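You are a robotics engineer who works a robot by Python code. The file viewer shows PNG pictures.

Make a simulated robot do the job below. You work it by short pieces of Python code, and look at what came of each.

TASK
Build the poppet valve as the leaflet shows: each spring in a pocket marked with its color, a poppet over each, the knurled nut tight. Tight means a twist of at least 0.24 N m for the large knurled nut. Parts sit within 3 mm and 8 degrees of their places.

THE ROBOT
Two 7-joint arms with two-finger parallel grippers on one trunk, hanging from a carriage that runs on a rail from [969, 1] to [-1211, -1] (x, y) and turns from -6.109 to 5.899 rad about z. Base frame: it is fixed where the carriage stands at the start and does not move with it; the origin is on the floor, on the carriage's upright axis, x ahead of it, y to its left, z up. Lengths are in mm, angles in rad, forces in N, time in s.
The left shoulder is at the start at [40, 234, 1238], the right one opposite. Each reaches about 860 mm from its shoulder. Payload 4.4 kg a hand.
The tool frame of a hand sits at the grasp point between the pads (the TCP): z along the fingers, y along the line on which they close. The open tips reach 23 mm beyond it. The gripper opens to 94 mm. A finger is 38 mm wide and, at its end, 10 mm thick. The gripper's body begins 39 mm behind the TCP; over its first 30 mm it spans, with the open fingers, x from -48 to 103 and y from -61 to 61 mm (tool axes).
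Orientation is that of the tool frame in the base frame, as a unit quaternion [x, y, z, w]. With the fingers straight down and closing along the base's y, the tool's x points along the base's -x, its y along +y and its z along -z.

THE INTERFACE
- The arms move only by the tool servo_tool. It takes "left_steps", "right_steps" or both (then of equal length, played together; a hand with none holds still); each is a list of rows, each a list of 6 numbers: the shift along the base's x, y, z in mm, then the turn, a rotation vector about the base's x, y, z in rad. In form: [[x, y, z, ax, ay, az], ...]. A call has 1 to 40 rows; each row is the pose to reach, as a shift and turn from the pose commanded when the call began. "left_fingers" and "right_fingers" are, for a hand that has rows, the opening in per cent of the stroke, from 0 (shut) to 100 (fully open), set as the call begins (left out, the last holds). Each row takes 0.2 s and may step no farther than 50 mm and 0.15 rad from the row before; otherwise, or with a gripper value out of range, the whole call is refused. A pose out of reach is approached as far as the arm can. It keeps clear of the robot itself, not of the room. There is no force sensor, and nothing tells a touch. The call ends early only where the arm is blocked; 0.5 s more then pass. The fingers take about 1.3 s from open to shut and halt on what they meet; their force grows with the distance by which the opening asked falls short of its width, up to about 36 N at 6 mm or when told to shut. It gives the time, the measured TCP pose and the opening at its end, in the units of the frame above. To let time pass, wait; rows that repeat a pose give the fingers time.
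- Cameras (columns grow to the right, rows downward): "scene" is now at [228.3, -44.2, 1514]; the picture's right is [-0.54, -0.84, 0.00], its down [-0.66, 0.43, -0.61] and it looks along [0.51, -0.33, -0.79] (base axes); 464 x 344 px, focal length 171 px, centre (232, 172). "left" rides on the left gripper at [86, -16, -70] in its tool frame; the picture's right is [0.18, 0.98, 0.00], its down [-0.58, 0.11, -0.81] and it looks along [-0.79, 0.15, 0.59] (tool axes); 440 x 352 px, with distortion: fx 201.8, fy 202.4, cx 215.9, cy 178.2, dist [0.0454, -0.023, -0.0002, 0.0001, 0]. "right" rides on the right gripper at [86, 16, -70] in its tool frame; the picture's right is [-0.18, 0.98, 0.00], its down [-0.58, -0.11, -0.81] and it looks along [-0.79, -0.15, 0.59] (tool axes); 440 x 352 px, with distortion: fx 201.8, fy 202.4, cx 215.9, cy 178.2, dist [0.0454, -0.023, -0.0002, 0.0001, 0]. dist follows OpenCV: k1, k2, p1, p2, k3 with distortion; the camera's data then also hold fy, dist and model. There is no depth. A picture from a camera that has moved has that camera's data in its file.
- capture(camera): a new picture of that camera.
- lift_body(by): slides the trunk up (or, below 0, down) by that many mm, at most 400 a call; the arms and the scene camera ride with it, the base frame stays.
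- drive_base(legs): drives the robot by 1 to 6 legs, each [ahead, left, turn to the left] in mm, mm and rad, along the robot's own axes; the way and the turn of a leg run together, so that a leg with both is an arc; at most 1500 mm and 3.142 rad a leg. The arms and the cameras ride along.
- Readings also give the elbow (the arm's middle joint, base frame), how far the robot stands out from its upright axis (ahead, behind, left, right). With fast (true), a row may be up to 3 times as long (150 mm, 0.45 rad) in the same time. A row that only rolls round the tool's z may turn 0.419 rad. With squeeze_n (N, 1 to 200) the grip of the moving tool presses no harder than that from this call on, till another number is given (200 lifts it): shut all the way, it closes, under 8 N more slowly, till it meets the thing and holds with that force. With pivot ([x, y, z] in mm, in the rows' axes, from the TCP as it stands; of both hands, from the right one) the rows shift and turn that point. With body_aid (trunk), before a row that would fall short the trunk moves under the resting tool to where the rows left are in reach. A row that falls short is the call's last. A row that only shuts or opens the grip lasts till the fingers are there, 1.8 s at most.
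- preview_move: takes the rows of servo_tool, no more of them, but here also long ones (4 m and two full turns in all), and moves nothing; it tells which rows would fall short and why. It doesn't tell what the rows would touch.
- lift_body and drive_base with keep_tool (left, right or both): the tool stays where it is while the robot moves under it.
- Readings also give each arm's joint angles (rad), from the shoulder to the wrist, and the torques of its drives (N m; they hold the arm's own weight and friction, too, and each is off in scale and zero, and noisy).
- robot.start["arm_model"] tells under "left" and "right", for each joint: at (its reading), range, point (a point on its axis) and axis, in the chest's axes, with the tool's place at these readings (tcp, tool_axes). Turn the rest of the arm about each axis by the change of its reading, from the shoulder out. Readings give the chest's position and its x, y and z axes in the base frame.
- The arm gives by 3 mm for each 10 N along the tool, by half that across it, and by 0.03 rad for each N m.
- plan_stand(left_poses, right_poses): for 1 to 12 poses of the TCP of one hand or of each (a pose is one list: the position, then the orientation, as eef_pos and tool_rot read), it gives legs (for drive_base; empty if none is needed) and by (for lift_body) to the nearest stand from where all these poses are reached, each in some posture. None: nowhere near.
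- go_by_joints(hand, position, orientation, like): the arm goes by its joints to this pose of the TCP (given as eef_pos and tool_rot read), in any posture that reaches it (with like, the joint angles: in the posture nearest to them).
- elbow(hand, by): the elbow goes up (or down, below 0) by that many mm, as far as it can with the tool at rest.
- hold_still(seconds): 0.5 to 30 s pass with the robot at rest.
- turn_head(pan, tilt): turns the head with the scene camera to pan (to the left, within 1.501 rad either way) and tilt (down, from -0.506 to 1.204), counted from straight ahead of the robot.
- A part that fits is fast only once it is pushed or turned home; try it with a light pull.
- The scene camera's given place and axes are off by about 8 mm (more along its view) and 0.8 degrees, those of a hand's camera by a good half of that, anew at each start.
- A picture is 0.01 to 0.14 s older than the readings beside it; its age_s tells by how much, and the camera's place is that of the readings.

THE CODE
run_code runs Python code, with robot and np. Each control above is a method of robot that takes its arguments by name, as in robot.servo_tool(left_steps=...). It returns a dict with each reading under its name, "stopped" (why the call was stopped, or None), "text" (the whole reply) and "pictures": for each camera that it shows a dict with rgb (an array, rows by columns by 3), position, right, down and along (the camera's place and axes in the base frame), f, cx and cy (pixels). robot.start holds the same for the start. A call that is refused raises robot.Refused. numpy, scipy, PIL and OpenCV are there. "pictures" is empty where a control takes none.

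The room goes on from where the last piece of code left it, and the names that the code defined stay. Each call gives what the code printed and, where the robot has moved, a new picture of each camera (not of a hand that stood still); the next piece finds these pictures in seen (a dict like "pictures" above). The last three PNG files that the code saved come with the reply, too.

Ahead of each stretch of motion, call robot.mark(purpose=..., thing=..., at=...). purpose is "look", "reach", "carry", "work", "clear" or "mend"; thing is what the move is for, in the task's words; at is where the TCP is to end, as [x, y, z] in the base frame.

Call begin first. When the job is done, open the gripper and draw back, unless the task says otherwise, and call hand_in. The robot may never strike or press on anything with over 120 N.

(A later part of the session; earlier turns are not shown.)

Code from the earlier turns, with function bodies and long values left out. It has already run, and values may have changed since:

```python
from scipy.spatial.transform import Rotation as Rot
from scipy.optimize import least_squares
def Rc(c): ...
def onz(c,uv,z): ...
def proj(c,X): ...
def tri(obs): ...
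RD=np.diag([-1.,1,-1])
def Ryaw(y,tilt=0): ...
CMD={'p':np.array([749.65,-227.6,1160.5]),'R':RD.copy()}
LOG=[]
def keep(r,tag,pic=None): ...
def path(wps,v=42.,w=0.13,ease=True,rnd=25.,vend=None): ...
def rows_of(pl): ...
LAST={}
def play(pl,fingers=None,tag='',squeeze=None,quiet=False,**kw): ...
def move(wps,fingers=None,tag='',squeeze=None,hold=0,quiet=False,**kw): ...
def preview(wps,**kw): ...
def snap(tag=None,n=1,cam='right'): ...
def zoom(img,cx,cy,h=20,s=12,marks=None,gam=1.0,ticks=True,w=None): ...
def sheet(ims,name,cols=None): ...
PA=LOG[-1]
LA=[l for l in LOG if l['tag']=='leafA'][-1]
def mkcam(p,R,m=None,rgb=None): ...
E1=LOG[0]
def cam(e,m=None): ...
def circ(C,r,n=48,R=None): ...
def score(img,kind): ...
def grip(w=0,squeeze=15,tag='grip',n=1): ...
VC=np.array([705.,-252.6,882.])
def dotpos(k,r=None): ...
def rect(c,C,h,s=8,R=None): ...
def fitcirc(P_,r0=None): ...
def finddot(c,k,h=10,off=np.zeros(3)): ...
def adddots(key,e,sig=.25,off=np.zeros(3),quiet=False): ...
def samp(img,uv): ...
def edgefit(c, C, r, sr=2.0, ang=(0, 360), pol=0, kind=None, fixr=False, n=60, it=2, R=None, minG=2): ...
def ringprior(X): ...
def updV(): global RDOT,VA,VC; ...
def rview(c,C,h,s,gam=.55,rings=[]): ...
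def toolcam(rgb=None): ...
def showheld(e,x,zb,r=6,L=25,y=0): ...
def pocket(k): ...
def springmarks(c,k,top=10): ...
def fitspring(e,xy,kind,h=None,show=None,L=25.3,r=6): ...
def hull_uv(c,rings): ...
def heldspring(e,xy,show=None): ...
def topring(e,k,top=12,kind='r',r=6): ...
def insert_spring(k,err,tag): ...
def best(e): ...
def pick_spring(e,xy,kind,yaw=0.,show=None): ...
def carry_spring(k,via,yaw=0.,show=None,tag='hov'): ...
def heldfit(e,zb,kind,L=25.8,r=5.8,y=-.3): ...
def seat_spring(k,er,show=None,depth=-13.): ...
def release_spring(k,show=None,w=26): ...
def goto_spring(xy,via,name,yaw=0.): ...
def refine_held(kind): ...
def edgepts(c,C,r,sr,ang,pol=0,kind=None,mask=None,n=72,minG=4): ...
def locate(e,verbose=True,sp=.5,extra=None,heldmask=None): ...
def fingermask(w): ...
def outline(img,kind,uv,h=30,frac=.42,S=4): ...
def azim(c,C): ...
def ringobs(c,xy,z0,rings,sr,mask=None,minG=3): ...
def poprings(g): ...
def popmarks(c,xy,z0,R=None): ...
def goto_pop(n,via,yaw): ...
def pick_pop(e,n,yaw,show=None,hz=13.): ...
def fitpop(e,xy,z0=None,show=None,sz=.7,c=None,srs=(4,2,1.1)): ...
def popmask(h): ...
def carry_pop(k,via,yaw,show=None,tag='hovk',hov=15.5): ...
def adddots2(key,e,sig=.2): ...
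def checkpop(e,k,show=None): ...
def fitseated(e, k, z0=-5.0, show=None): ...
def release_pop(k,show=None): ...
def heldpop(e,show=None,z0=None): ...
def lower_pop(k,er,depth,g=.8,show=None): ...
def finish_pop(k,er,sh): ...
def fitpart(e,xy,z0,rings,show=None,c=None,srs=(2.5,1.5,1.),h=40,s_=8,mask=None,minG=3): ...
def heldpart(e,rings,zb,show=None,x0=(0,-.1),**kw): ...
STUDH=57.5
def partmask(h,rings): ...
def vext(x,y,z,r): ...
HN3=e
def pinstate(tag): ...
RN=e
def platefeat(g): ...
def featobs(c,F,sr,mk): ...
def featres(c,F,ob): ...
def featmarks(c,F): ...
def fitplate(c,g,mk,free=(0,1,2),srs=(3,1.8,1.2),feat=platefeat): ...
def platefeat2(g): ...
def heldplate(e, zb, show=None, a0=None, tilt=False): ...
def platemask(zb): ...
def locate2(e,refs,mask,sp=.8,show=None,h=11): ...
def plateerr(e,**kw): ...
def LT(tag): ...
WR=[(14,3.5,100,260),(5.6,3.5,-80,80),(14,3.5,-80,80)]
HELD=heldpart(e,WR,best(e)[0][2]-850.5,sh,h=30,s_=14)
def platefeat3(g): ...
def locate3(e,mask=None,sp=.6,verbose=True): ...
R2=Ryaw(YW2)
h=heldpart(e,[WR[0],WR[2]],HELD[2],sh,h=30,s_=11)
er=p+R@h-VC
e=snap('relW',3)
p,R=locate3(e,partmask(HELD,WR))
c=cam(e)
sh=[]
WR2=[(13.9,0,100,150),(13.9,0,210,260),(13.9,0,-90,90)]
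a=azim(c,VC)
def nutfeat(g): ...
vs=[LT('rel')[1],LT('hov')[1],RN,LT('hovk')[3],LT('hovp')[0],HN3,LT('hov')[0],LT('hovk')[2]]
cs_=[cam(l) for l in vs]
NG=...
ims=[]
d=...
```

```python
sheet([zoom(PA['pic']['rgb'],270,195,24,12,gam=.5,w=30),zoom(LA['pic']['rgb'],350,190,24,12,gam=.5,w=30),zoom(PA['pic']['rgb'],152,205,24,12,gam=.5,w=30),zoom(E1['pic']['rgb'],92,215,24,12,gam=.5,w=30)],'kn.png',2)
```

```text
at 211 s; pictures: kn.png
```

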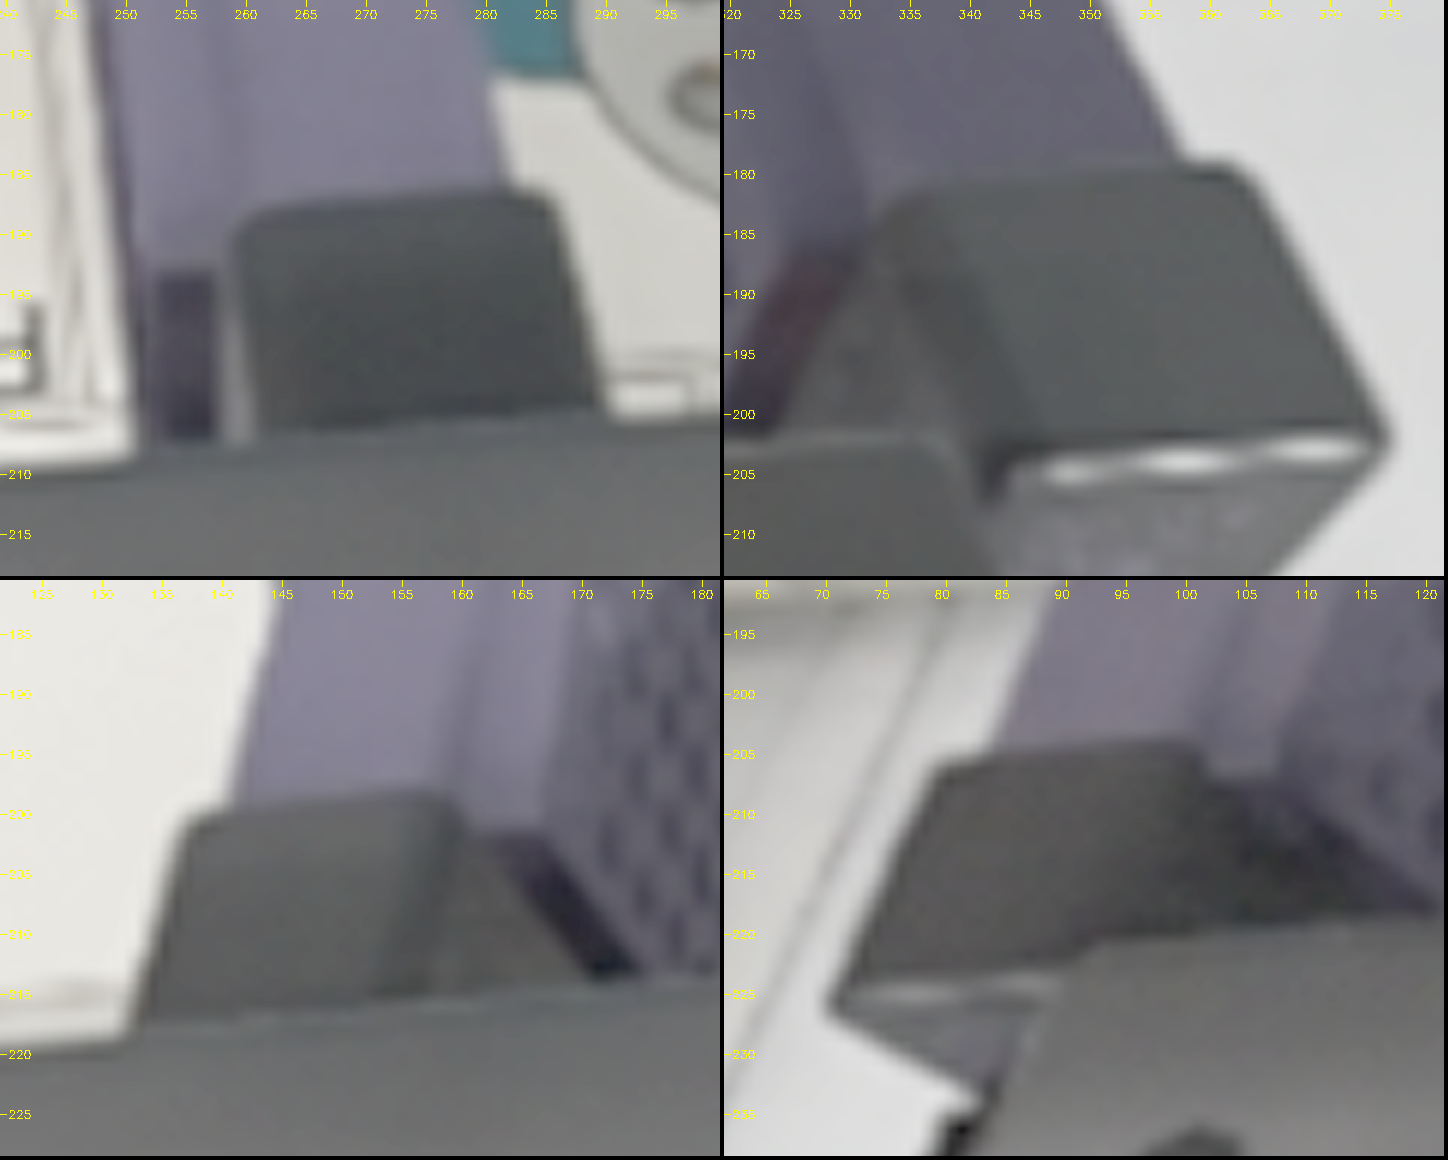

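```python
def ftri(sy,uv1,w1,uv2,w2):
    return tri([(mkcam([0,-sy*w1/2,0],np.eye(3)),uv1),(mkcam([0,-sy*w2/2,0],np.eye(3)),uv2)])
print('R outer',ftri(1,(285.5,186.2),36.3,(363,178.8),93.9))
print('L outer',ftri(-1,(137,200.2),36.3,(79.3,206),93.9))
print('R inner',ftri(1,(259,188.5),36.3,(333,182),93.9))
print('pad top',ftri(1,(251.5,193),36.3,(323.5,187),93.9))
for w in(35,45):
    print(w,'finger',94.86-19-np.sqrt(75**2-(w/2)**2),'knuckle',94.86-22-np.sqrt(75**2-(w/2+5)**2))
```

```text
R outer (array([ 19.93,  14.73, -27.85]), [array([-0. , -0.1]), array([0. , 0.1])])
L outer (array([ 20.03, -14.56, -27.85]), [array([0. , 0.1]), array([-0. , -0.1])])
R inner (array([ 19.8 ,   4.03, -27.81]), [array([0. , 0.2]), array([-0. , -0.2])])
pad top (array([ 17.84,   0.78, -28.5 ]), [array([0. , 0.3]), array([-0. , -0.3])])
35 finger 2.9302392709258953 knuckle 1.3145598937290828
45 finger 4.314559893729083 knuckle 3.0835713152356874
at 211 s; pictures: none, as the robot has not moved
```

```python
YN=np.radians(132.85-180);RNn=Ryaw(YN);OUT=np.array([np.cos(np.radians(132.85)),np.sin(np.radians(132.85)),0])
NXY=np.array([NG[0],NG[1],0])
robot.mark(purpose="reach",thing="knurled nut",at=[NG[0],NG[1],890])
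p=CMD['p']
W=[([p[0],p[1],975],None,20),([668,-214,976],Ryaw(np.radians(0))),(NXY+OUT*2+[0,0,955],RNn),(NXY+OUT*1.2+[0,0,908],None,18)]
preview(W,w=.14)
e=move(W,tag='hovM',hold=1,w=.14);e=snap('hovM',3);HM=e
NR=[(17.7,15,100,260),(5.74,15,-85,85),(17.7,15,-80,80),(17.7,5.6,-60,60)];ZN=NG[2]-15
sh=[];x,m,per=fitpart(e,NG,ZN,NR,sh,h=40,s_=11);print(x,m,per,x[:2]-NG[:2]);sheet(sh,'nut4.png')
```

```text
every row is in reach
hovM n 19 t 214.9 p [ 637.5 -183.   908.1] dp [-1.53  0.32  0.1 ] dr(mrad) [-3.43 -2.87  2.11] w 45.1 stop None 
   q [ 1.08  0.86 -1.57  2.25  1.09 -1.5   2.23] tq [14.74  2.08  6.32  2.32  0.32 -0.1  -0.16] chest [ 284.6    0.6 1237.1]
[ 639.56 -183.69  861.97] 0.18 [(32, -0.0), (34, 0.06), (31, 0.2), (22, -0.1)] [-0.28  0.51]
at 215 s; pictures: scene, right, nut4.png
```

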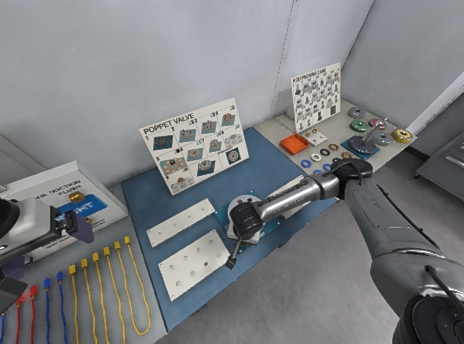

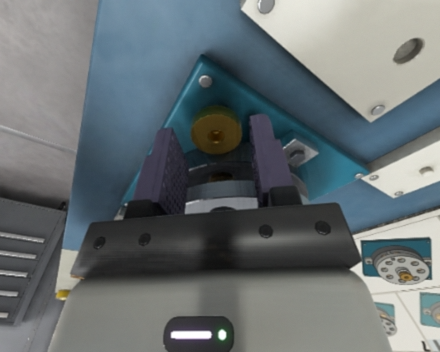

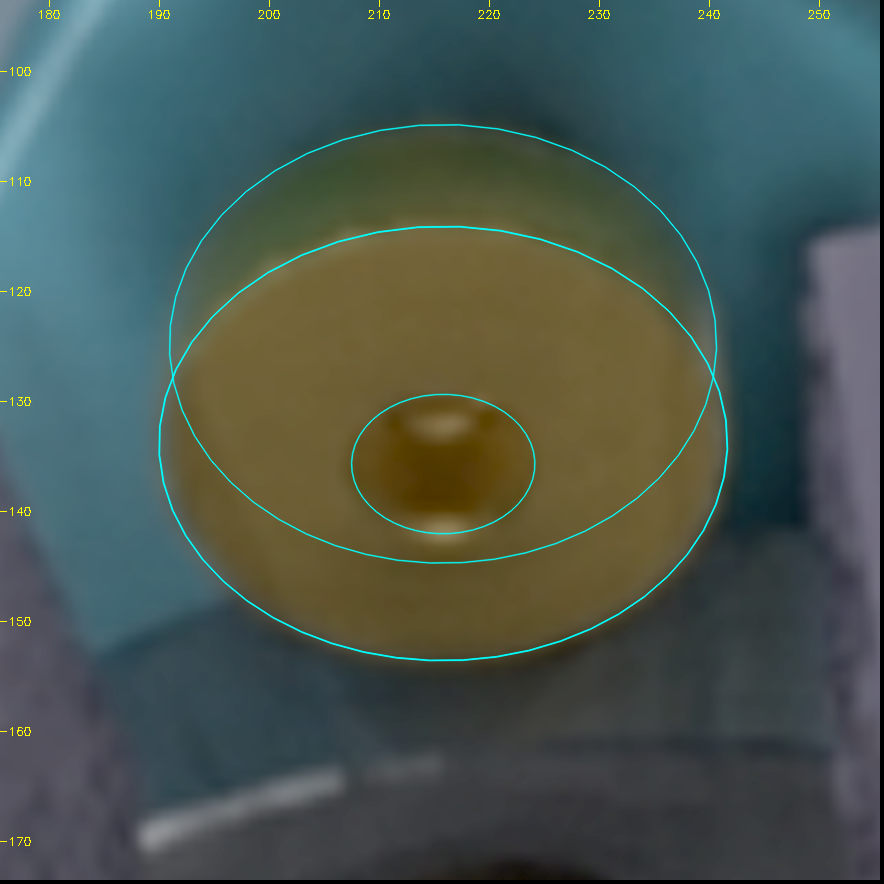

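```python
off=best(HM)[0]-CMD['p'];tg=np.array([x[0]-.5*off[0],x[1]-.5*off[1],889.6])
e=move([(tg,None,8)],tag='dnM',hold=1,quiet=True)
e=grip(0,15);e=snap('gM',3);GM=e
sh=[];HELD=heldpart(e,NR,best(e)[0][2]-ZN,sh,h=40,s_=8)
assert 33<e['w']<37
YM=YN+np.radians(100);RM=Ryaw(YM)
tg=VC+[0,0,STUDH+3.5]-RM@HELD
robot.mark(purpose="carry",thing="knurled nut",at=list(VC+[0,0,STUDH-1]-RM@HELD))
p=CMD['p']
W=[(p+OUT*.5+[0,0,3],None,4),(p+OUT*4+[0,0,12],None,8),(p+OUT*5+[0,0,62],None,25),(p+[8,-10,98],Ryaw(YN+.45)),(tg+[-5,5,16],Ryaw(YM-.1)),(tg+[0,0,13],RM,15),(tg,None,10)]
preview(W,w=.14)
e=move(W,tag='hovM2',hold=1,w=.14);e=snap('hovM2',3);HM2=e
h=heldpart(e,NR,HELD[2],sh,h=40,s_=8)
p,R=locate3(e,partmask(HELD,NR));er=p+R@h-VC;print('err',er,'by pose',best(e)[0]+R@h-VC);c=cam(e)
sheet(sh,'nut4.png')
```

```text
grip n 1 t 217.1 p [ 638.2 -182.2  889.6] dp [-1.47  1.57  0.  ] dr(mrad) [-4.47 -0.23  3.94] w 35.5 stop None 
   q [ 1.04  0.85 -1.58  2.22  1.05 -1.47  2.22] tq [14.58  2.82  5.9   2.54  0.42 -0.1  -0.13] chest [ 284.7    0.5 1237.2]
held [ 0.12 -0.03 27.6 ] 0.18 [(20, -0.03), (30, 0.02), (18, 0.22), (21, -0.17)]
every row is in reach
hovM2 n 20 t 221.4 p [ 704.8 -254.   973.6] dp [ 0.39 -0.37  0.91] dr(mrad) [0.   0.   0.41] w 35.4 stop None 
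   q [ 1.31  1.01 -1.57  2.14  1.33 -1.46  0.22] tq [15.82  1.61  7.04  0.99  0.28 -0.09 -0.09] chest [ 284.4    0.9 1236.1]
held [ 0.06  0.08 27.6 ] 0.12 [(19, -0.11), (34, -0.08), (14, -0.14), (21, -0.09)]
plate pts 119 corr [ 0.3  -0.15  1.31 -0.3   2.09 -1.14] med 0.11
err [ 0.34  0.07 62.74] by pose [ 0.04  0.22 61.43]
at 221 s; pictures: scene, right, nut4.png
```

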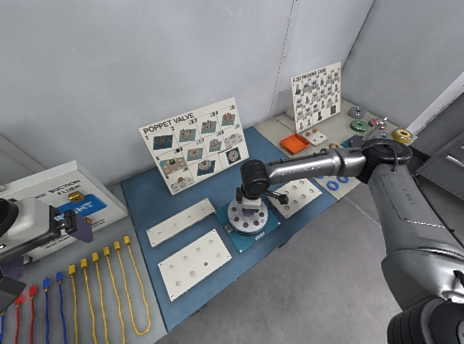

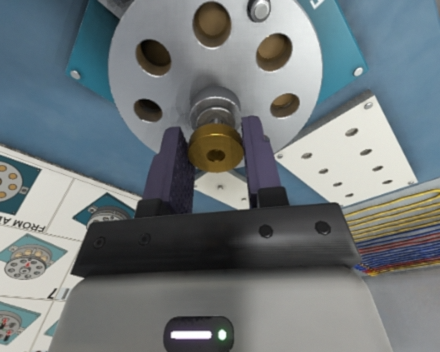

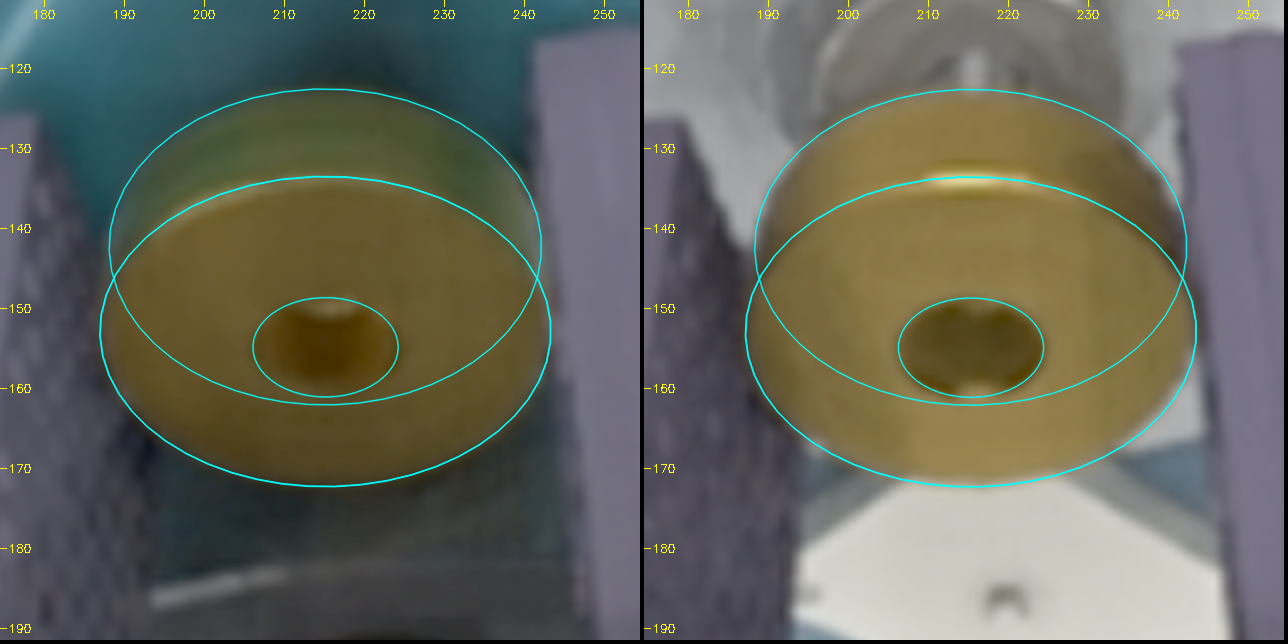

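```python
def nutstate(tag,show=None,held=True,n=3):
    e=snap(tag,n);e['contact']=True
    p,R=locate3(e,partmask(HELD,NR),sp=.8,verbose=False);c=cam(e)
    # nut on the stud's axis: fit its height (and a sideways offset) against the plate
    a=np.radians(azim(c,VC));t=np.array([-np.sin(a),np.cos(a)]);mk=fingermask(e['w'])
    x=np.array([0,NZ[0]])
    rg=[NR[0],NR[2],NR[3]]
    for sr in(2.5,1.4,1.):
        ob=ringobs(c,VC[:2]+t*x[0],VC[2]+x[1],rg,sr,mk)
        f=lambda x:np.concatenate([(np.linalg.norm(onz(c,U,VC[2]+x[1]+h)[:,:2]-VC[:2]-t*x[0],axis=1)-rr)/.3 for (rr,h,_,_),U in zip(rg,ob) if len(U)])
        s=least_squares(f,x,loss='cauchy',f_scale=1.);x=s.x
    NZ[0]=x[1]
    print(tag,'nut side/bottom',x,'med',round(.3*np.median(abs(s.fun)),2),'| hand',p+R@HELD-VC,'cmd',CMD['p']+CMD['R']@HELD-VC,'q7',e['q'][6],'tq',e['tq'],'w',e['w'])
    if show is not None: show.append(zoom(c['rgb'],215,140,45,7,gam=.7,marks=[(proj(c,circ([*(VC[:2]+t*x[0]),VC[2]+x[1]+h],r)),(0,255,255),'l') for r,h,_,_ in NR]))
    return e,x
NZ=[56.]
p=CMD['p'].copy()
e=move([(p+[-.15,-.1,-6.3],None,2.5)],tag='inM',hold=1)
sh=[];nutstate('inM',sh);sheet(sh,'nut5.png');print(LAST['r']['text'])
```

```text
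inM n 5 t 222.6 p [ 705.4 -254.   965.9] dp [ 1.14 -0.27 -0.49] dr(mrad) [0.   0.   0.41] w 35.5 stop None 
   q [ 1.3   1.01 -1.58  2.14  1.32 -1.45  0.22] tq [16.44  1.97  8.29  0.87  0.21 -0.02 -0.15] chest [ 284.1    0.8 1236. ]
inM nut side/bottom [-0.17 53.97] med 0.13 | hand [-0.6  -0.47 55.38] cmd [-0.15 -0.1  54.7 ] q7 0.222 tq [16.44  1.97  8.29  0.87  0.21 -0.02 -0.15] w 35.5
time: 222.6
left_eef_pos: [746.5, 170.6, 1203.3]
left_tool_rot: [-0.001, 1.0, 0.0, 0.0]
left_grip_width: 94.0
left_joint angles: [1.482, 0.665, -1.066, 1.953, 1.679, -2.014, 1.295]
left_joint torques: [17.95, 0.18, 7.74, -1.39, -0.03, 0.0, 0.04]
left_elbow: [634.0, 445.2, 1222.9]
right_eef_pos: [705.4, -254.0, 965.9]
right_tool_rot: [-0.445, 0.895, 0.0, 0.0]
right_grip_width: 35.5
right_joint angles: [1.3, 1.009, -1.576, 2.136, 1.321, -1.45, 0.222]
right_joint torques: [16.44, 1.97, 8.29, 0.87, 0.21, -0.02, -0.15]
right_elbow: [543.0, -534.6, 1176.4]
right joints allow a turn about the tool's z of: [2.793, -3.142]
trunk travel left (down, up): [-375.0, 395.0]
robot x, y, heading: [282.0, -0.7, -0.004]
stands out: [509.0, 94.0, 522.0, 601.0]
chest position: [284.1, 0.8, 1236.0]
chest axes: [[1.0, 0.0001, -0.0002], [-0.0001, 1.0, -0.0001], [0.0002, 0.0001, 1.0]]
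head pan, tilt: [-0.574, 0.911]
at 223 s; pictures: scene, right, nut5.png
```

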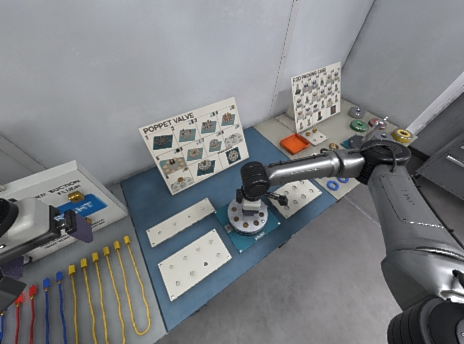

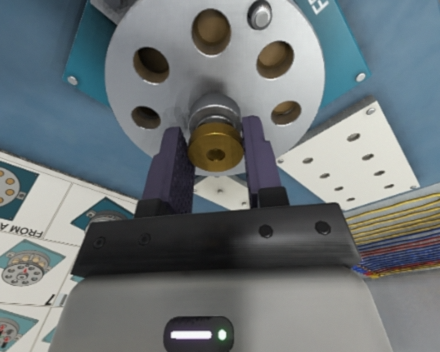

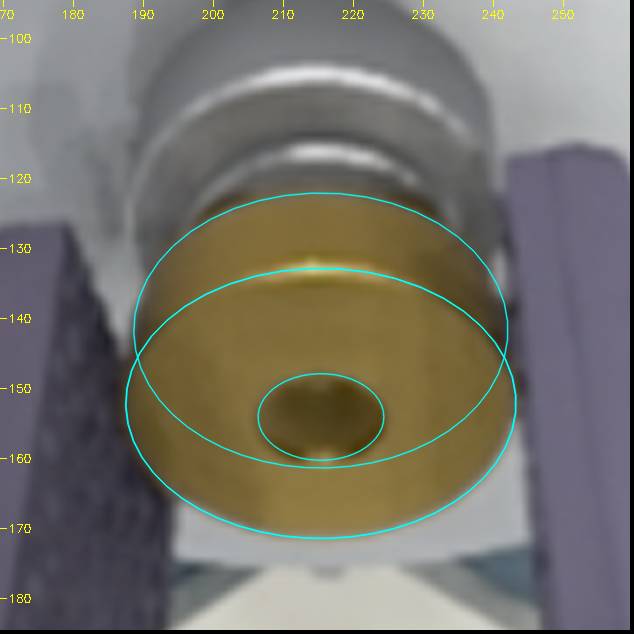

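```python
e=move([(CMD['p']+[0,0,-2.5],None,2)],tag='inM',hold=1)
sh=[];nutstate('inM',sh);sheet(sh,'nut5.png')
```

```text
inM n 3 t 223.2 p [ 705.4 -254.   965.9] dp [ 1.14 -0.27  2.01] dr(mrad) [0.   0.   0.41] w 35.5 stop None 
   q [ 1.3   1.01 -1.58  2.14  1.32 -1.45  0.22] tq [14.61  1.76  6.32 -0.09  0.03  0.08 -0.11] chest [ 284.4    0.7 1236.2]
inM nut side/bottom [-0.14 53.92] med 0.2 | hand [-0.6  -0.49 55.36] cmd [-0.15 -0.1  52.2 ] q7 0.223 tq [14.61  1.76  6.32 -0.09  0.03  0.08 -0.11] w 35.5
at 223 s; pictures: scene, nut5.png
```

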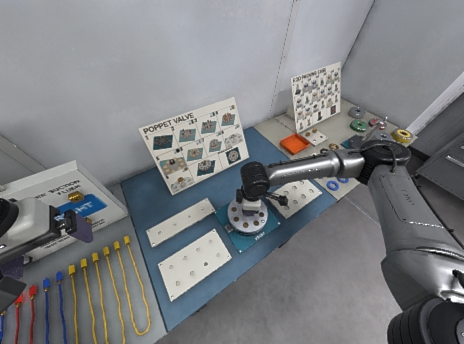

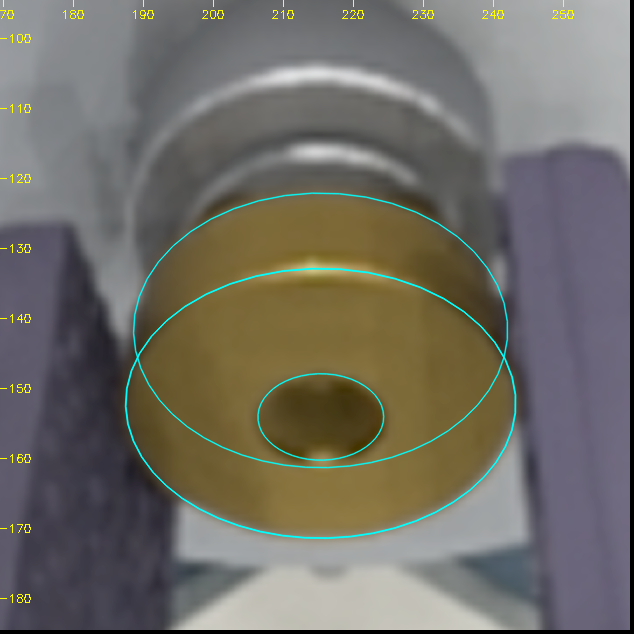

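```python
def roll(ang,dz=0.,rate=.38,fingers=None,squeeze=None,tag='roll',pre=0,hold=1,dxy=(0,0),quiet=False):
    C=abs(ang)/rate;N=int(np.ceil(C+1));wts=np.ones(N);wts[0]=wts[-1]=.5;s=np.cumsum(wts)/wts.sum()
    rows=[[0.]*6]*pre+[[float(dxy[0]*k),float(dxy[1]*k),float(dz*k),0.,0.,float(ang*k)] for k in s];rows+=[rows[-1]]*hold
    a=dict(right_steps=rows)
    if fingers is not None: a['right_fingers']=float(fingers/94*100)
    if squeeze is not None: a['squeeze_n']=squeeze
    r=robot.servo_tool(**a);LAST['r']=r
    CMD['p']=CMD['p']+[dxy[0],dxy[1],dz];CMD['R']=Rot.from_rotvec([0,0,ang]).as_matrix()@CMD['R']
    e=keep(r,tag)
    if not quiet or r['stopped']: print(tag,'n',len(rows),'t',r['time'],'dp',e['p']-CMD['p'],'dr',1000*Rot.from_matrix(e['R']@CMD['R'].T).as_rotvec(),'w',e['w'],'q7',e['q'][6],'tq',e['tq'],'stop',r['stopped'])
    if r['stopped']: print(r['text'])
    return e
robot.mark(purpose="work",thing="knurled nut",at=[VC[0],VC[1],959])
try:
    e=roll(3.05,dz=1.5,tag='back')
except robot.Refused as ex:
    print('refused',ex)
```

```text
back n 11 t 225.6 dp [ 0.64 -0.57 -0.99] dr [ 2.64 -1.02  0.76] w 35.6 q7 -2.805 tq [16.34  0.04  6.9   0.57  0.17 -0.19 -0.28] stop None
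at 226 s; pictures: scene, right
```

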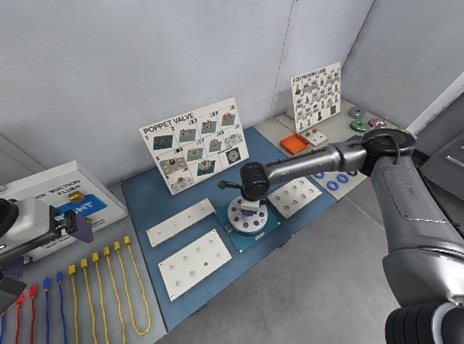

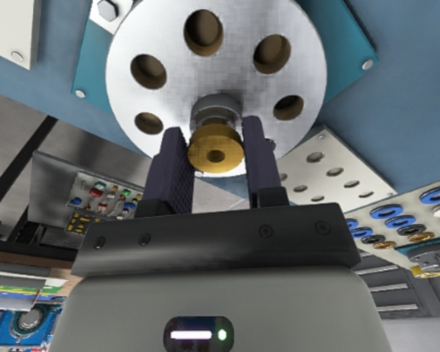

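```python
sh=[];nutstate('back',sh)
e=roll(-5.68,dz=-2.2,tag='fwd')
nutstate('fwd',sh);sheet(sh,'nut5.png')
```

```text
back nut side/bottom [ 0.42 54.44] med 0.15 | hand [ 0.25  0.52 54.4 ] cmd [-0.04  0.12 53.7 ] q7 -2.805 tq [16.34  0.04  6.9   0.57  0.17 -0.19 -0.28] w 35.6
fwd n 17 t 229.3 dp [-0.36  0.03 -0.29] dr [0.   0.   2.34] w 35.4 q7 2.824 tq [13.65  3.81  6.39  0.55  0.37 -0.34 -0.06] stop None
fwd nut side/bottom [ 0.36 52.87] med 0.16 | hand [-0.24  0.72 52.93] cmd [-0.11  0.14 51.5 ] q7 2.824 tq [13.65  3.81  6.39  0.55  0.37 -0.34 -0.06] w 35.4
at 229 s; pictures: scene, right, nut5.png
```

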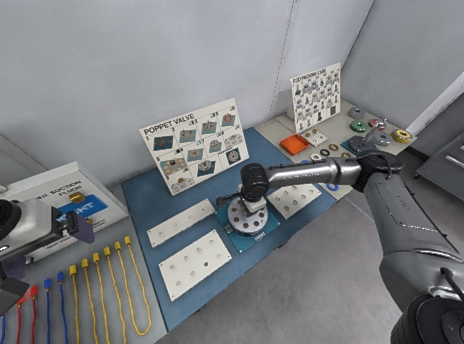

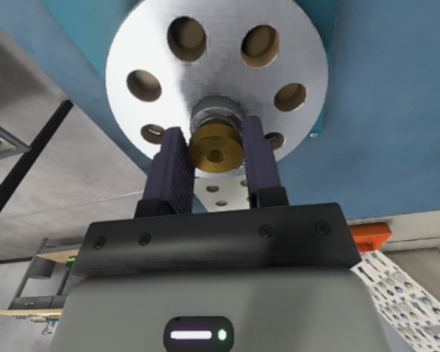

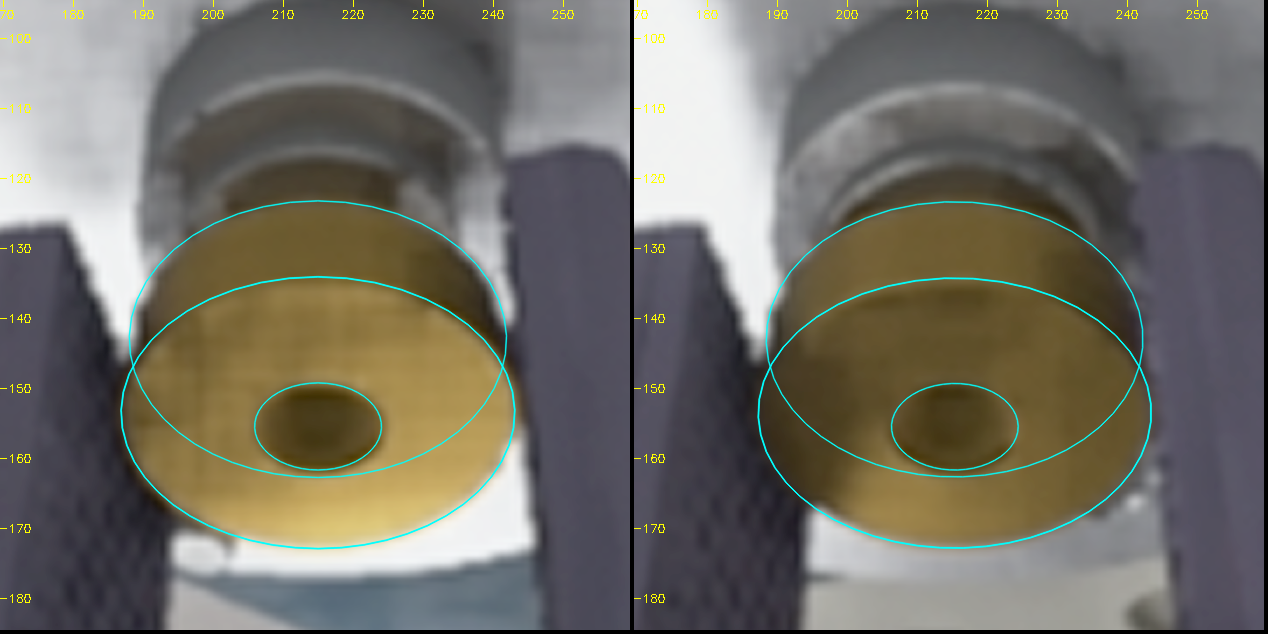

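```python
def cmdz(): return (CMD['p']+CMD['R']@HELD-VC)[2]
def cycle(sq=15,show=None,feed=1.6,ang=5.65):
    t0=LAST['r']['time']
    e=grip(43,None,'open') if False else None
    e=roll(ang,dz=NZ[0]-cmdz(),fingers=43,pre=1,hold=0,tag='rewind')
    e=roll(-ang,dz=-feed,fingers=0,squeeze=sq,pre=1,tag='fwd')
    return nutstate('fwd',show)
sh=[];e,x=cycle(15,sh);sheet(sh,'nut5.png')
```

```text
rewind n 17 t 233.6 dp [ 0.34 -0.47 -0.65] dr [-0.78  1.84  4.77] w 43.3 q7 -2.782 tq [15.9  -0.4   7.13  0.12  0.41 -0.21 -0.12] stop None
fwd n 18 t 238.1 dp [-0.36 -0.57  0.35] dr [-2.82  0.19  2.34] w 35.4 q7 2.824 tq [15.17  2.75  7.34  1.11  0.32 -0.2  -0.1 ] stop None
fwd nut side/bottom [ 0.42 51.63] med 0.24 | hand [-0.25  0.52 52.15] cmd [-0.11  0.14 51.27] q7 2.824 tq [15.17  2.75  7.34  1.11  0.32 -0.2  -0.1 ] w 35.4
at 238 s; pictures: scene, nut5.png
```

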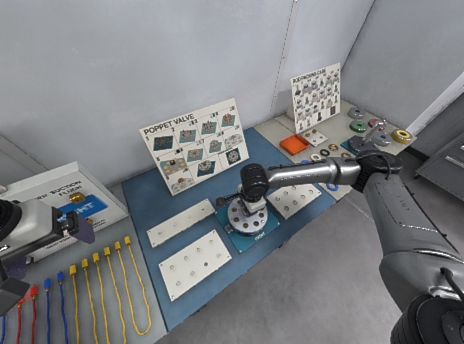

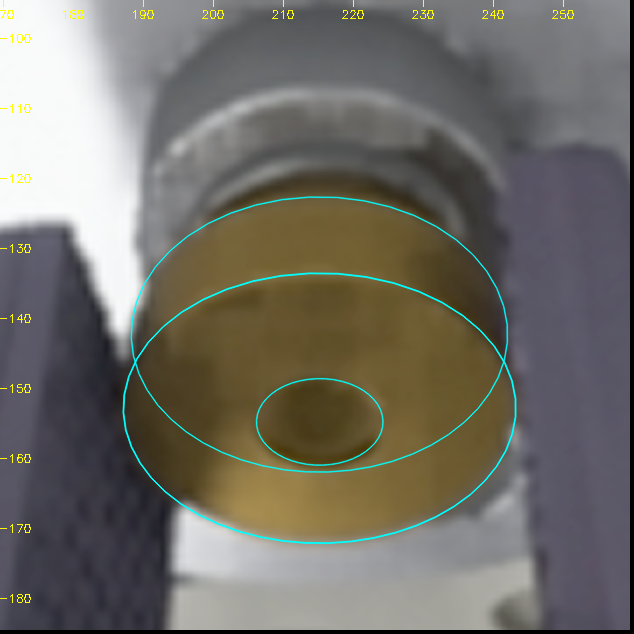

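```python
sh=[]
for i in range(2):
    e,x=cycle(15,sh,feed=1.5)
    if e['tq'][6]>0.05: break
sheet(sh,'nut5.png')
```

```text
rewind n 17 t 242.6 dp [-0.96  0.23  1.38] dr [0.   0.   6.61] w 43.3 q7 -2.782 tq [15.5  -0.37  7.2   0.17  0.47 -0.25 -0.15] stop None
fwd n 18 t 247.2 dp [0.34 0.13 0.78] dr [-1.31  1.51  2.34] w 35.4 q7 2.824 tq [15.43  2.49  7.48  1.26  0.38 -0.19 -0.2 ] stop None
fwd nut side/bottom [ 0.21 50.33] med 0.22 | hand [-0.28  0.2  51.36] cmd [-0.11  0.14 50.13] q7 2.824 tq [15.43  2.49  7.48  1.26  0.38 -0.19 -0.2 ] w 35.4
rewind n 17 t 251.5 dp [1.44 0.53 1.08] dr [-4.46  0.28  2.93] w 43.2 q7 -2.779 tq [15.76  0.43  7.2   0.8   0.31 -0.19 -0.13] stop None
fwd n 18 t 255.9 dp [-0.06  0.73  0.68] dr [ 2.82 -0.19  5.17] w 35.1 q7 2.82 tq [15.62  3.54  7.54  0.04  0.11 -0.15 -0.21] stop None
fwd nut side/bottom [ 0.43 48.99] med 0.19 | hand [-0.2   0.84 50.05] cmd [-0.11  0.14 48.83] q7 2.82 tq [15.62  3.54  7.54  0.04  0.11 -0.15 -0.21] w 35.1
at 256 s; pictures: scene, nut5.png
```

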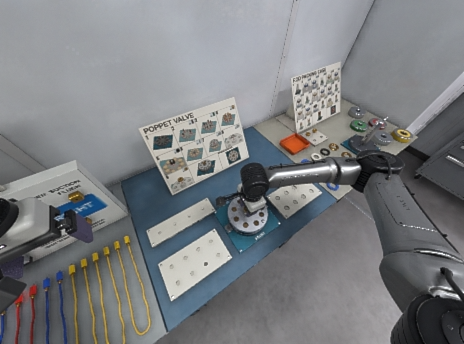

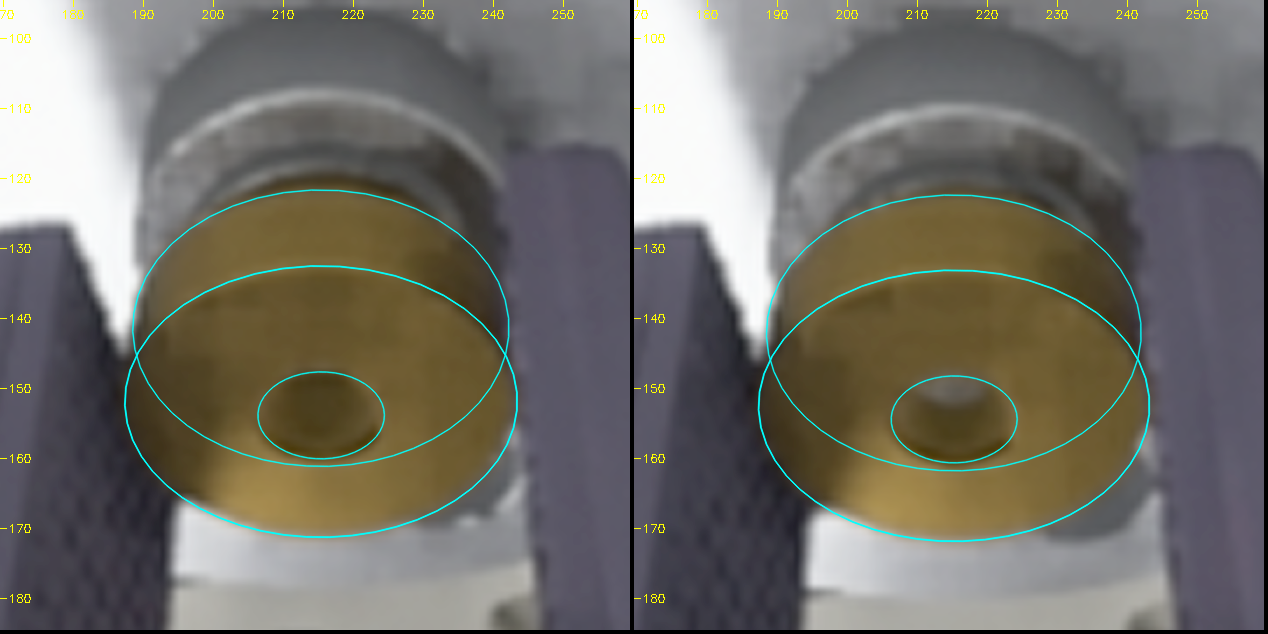

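```python
base7=np.mean([l['tq'][6] for l in LOG if l['pic'] is None and l['tag'] not in('fwd','back')]);print('baseline',base7,np.std([l['tq'][6] for l in LOG if l['pic'] is None]))
e=roll(5.65,dz=NZ[0]-cmdz(),fingers=43,pre=1,hold=0,tag='rewind')
e=roll(-2.4,dz=-.6,fingers=0,squeeze=15,pre=1,tag='fwd');used=2.4
while e['tq'][6]-base7<.2 and used<5.6:
    a=min(.82,5.66-used);e=roll(-a,dz=-.2,rate=.3,tag='fwd');used+=a
print('used',used,'torque',e['tq'][6]-base7)
sh=[];nutstate('fwd',sh);sheet(sh,'nut5.png')
```

```text
baseline -0.14282758620689656 0.03760401869776981
rewind n 17 t 260.4 dp [0.24 0.63 0.82] dr [1.84 0.78 6.61] w 43.1 q7 -2.78 tq [15.71  0.76  7.04  0.71  0.33 -0.09 -0.15] stop None
fwd n 10 t 263.9 dp [ 0.14 -0.07  0.52] dr [ 2.83 -0.04  2.93] w 35.3 q7 -0.398 tq [18.21  1.85  8.89  1.77  0.53 -0.28 -0.05] stop None
fwd n 5 t 265.2 dp [0.44 0.33 1.92] dr [-1.16 -2.58  1.46] w 35.3 q7 0.419 tq [15.03  0.76  7.2   1.37  0.89 -0.25  0.05] stop None
fwd n 5 t 266.8 dp [-1.46  1.03  1.02] dr [0.1  2.   3.57] w 35.5 q7 1.227 tq [14.2   2.12  6.63  0.22  0.37  0.01 -0.15] stop None
fwd n 5 t 268.0 dp [ 0.34 -0.07 -0.58] dr [2.68 0.91 4.6 ] w 35.6 q7 2.037 tq [15.05  2.24  7.38  1.38  0.52 -0.08 -0.06] stop None
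fwd n 5 t 269.1 dp [ 0.54  0.93 -0.28] dr [ 1.31 -1.51  5.19] w 35.6 q7 2.831 tq [15.54  3.73  7.    1.65  0.56 -0.29  0.06] stop None
used 5.66 torque 0.20282758620689656
fwd nut side/bottom [ 0.38 48.32] med 0.11 | hand [-0.2   0.94 48.9 ] cmd [-0.11  0.14 47.59] q7 2.831 tq [15.54  3.73  7.    1.65  0.56 -0.29  0.06] w 35.6
at 269 s; pictures: scene, nut5.png
```

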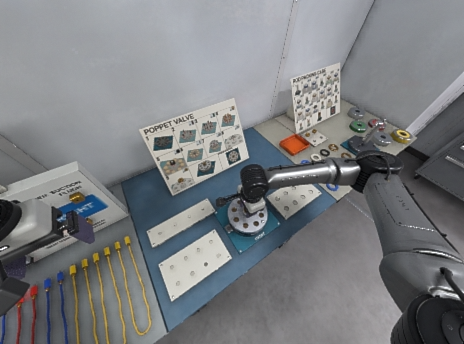

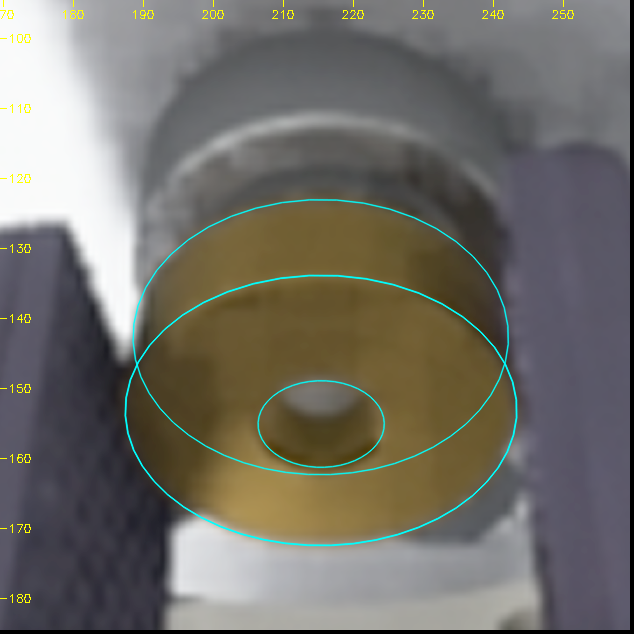

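```python
e=roll(1.6,dz=NZ[0]-cmdz()+.3,fingers=43,pre=1,hold=0,tag='rewind',dxy=(.1,-.3))
print('free',e['tq'][6])
e=roll(-.45,dz=-.1,rate=.15,fingers=0,squeeze=27,pre=1,hold=0,tag='tight')
print('torque',e['tq'][6]-base7)
r=robot.hold_still(seconds=.5);print(r['right_joint torques'][6]-base7,r['right_joint angles'][6]);LAST['r']=r
sh=[];nutstate('tight',sh);sheet(sh,'nut5.png')
```

```text
rewind n 7 t 271.3 dp [-0.06 -0.77 -0.3 ] dr [ 1.88 -2.11  1.49] w 43.1 q7 1.248 tq [16.02  1.67  6.76  0.87  0.49 -0.26 -0.12] stop None
free -0.12
tight n 5 t 273.3 dp [-0.86  0.43  0.9 ] dr [ 2.48  1.36 10.17] w 35.3 q7 1.682 tq [15.47  3.44  7.44 -0.19  0.02 -0.38  0.  ] stop None
torque 0.14282758620689656
0.20282758620689656 1.686
tight nut side/bottom [ 0.51 48.04] med 0.18 | hand [-0.53  0.03 49.26] cmd [-0.12 -0.25 48.52] q7 1.686 tq [15.61  4.    7.02 -0.13  0.1  -0.59  0.06] w 34.8
at 274 s; pictures: scene, right, nut5.png
```

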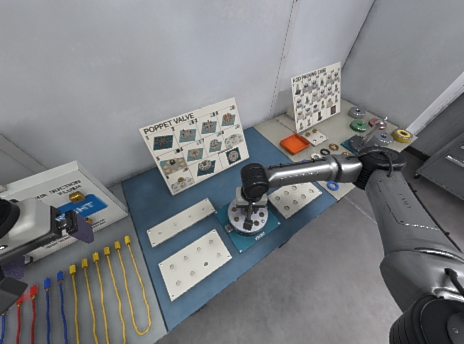

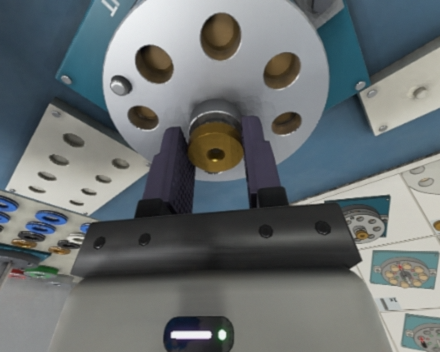

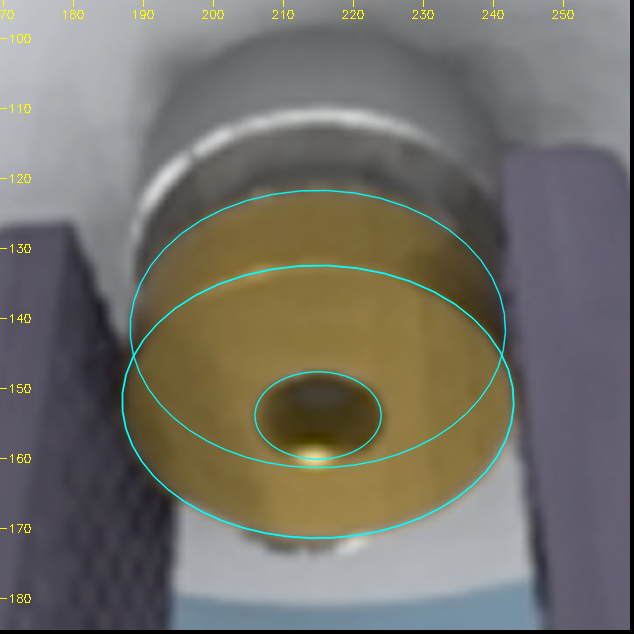

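```python
for i in range(2):
    e=roll(-.4,dz=-.05,rate=.14,fingers=0 if i==0 else None,squeeze=200 if i==0 else None,pre=1 if i==0 else 0,hold=0,tag='tight')
    print('torque',round(e['tq'][6]-base7,2))
    if e['tq'][6]-base7>.5: break
sh=[];nutstate('tight',sh);sheet(sh,'nut5.png')
```

```text
tight n 5 t 275.0 dp [-0.86  0.23  1.05] dr [ 0.93  1.77 16.15] w 34.8 q7 2.077 tq [15.53  3.    7.77 -0.1   0.36 -0.2   0.26] stop None
torque 0.4
tight n 4 t 276.2 dp [-0.16  0.13  1.5 ] dr [ 4.08  1.84 12.18] w 34.8 q7 2.477 tq [15.24  3.35  7.52  1.08  0.36 -0.14  0.09] stop None
torque 0.23
tight nut side/bottom [ 0.5  48.26] med 0.23 | hand [-0.46  0.42 49.87] cmd [-0.05 -0.17 48.42] q7 2.477 tq [15.24  3.35  7.52  1.08  0.36 -0.14  0.09] w 34.8
at 276 s; pictures: scene, right, nut5.png
```

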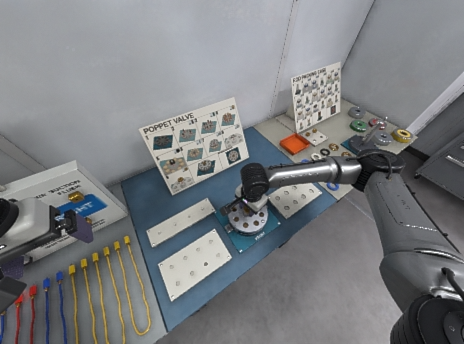

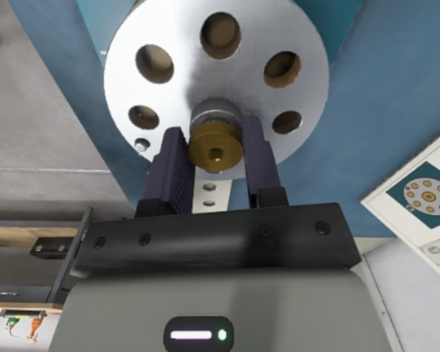

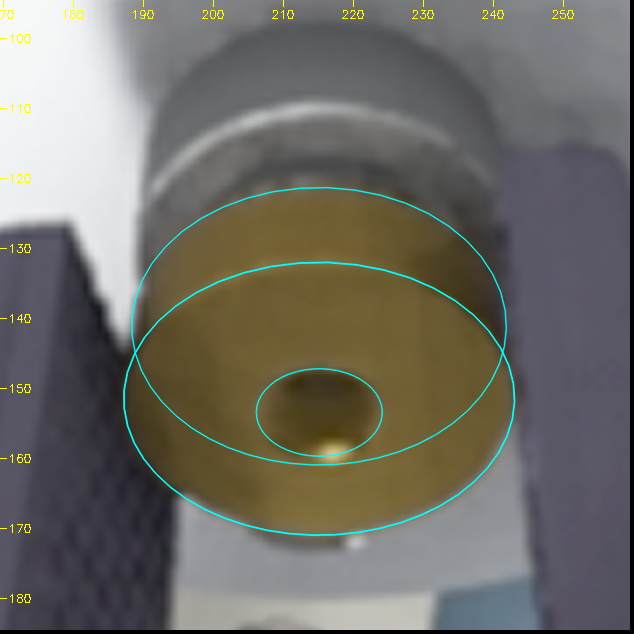

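```python
robot.mark(purpose="clear",thing="knurled nut",at=[690,-262,1075])
p=CMD['p'].copy();Rn=CMD['R'].copy();print(np.degrees(Rot.from_matrix(Rn@RD.T).as_rotvec()))
pl=[(p.copy(),Rn.copy())]+path([(p+[0,0,30],None,20),([700,-256,1030],Ryaw(-1.05)),([745,-268,1075],Ryaw(-.55))],w=.14)
print(robot.preview_move(right_steps=rows_of(pl))['text'])
e=play(pl+[pl[-1]],fingers=94,tag='end');e=snap('end',4);EN=e;c=cam(e)
cs=snap(n=4,cam='scene')
sheet([zoom(c['rgb'],215,70,70,5,w=110,gam=.9)],'fin1.png')
sheet([zoom(cs['rgb'],235,215,100,5,w=115,gam=.9)],'fin2.png')
```

```text
[  0.     0.   -78.36]
every row is in reach
end n 11 t 279.7 p [ 745.  -268.4 1075.9] dp [ 0.  -0.4  0.9] dr(mrad) [ 2.47  1.38 -1.1 ] w 93.6 stop None 
   q [ 1.39  0.99 -1.35  2.04  1.52 -1.68  1.58] tq [16.53  1.23  7.66 -0.28  0.32 -0.07 -0.09] chest [ 285.3   -1.1 1239.4]
at 280 s; pictures: scene, right, fin1.png, fin2.png
```

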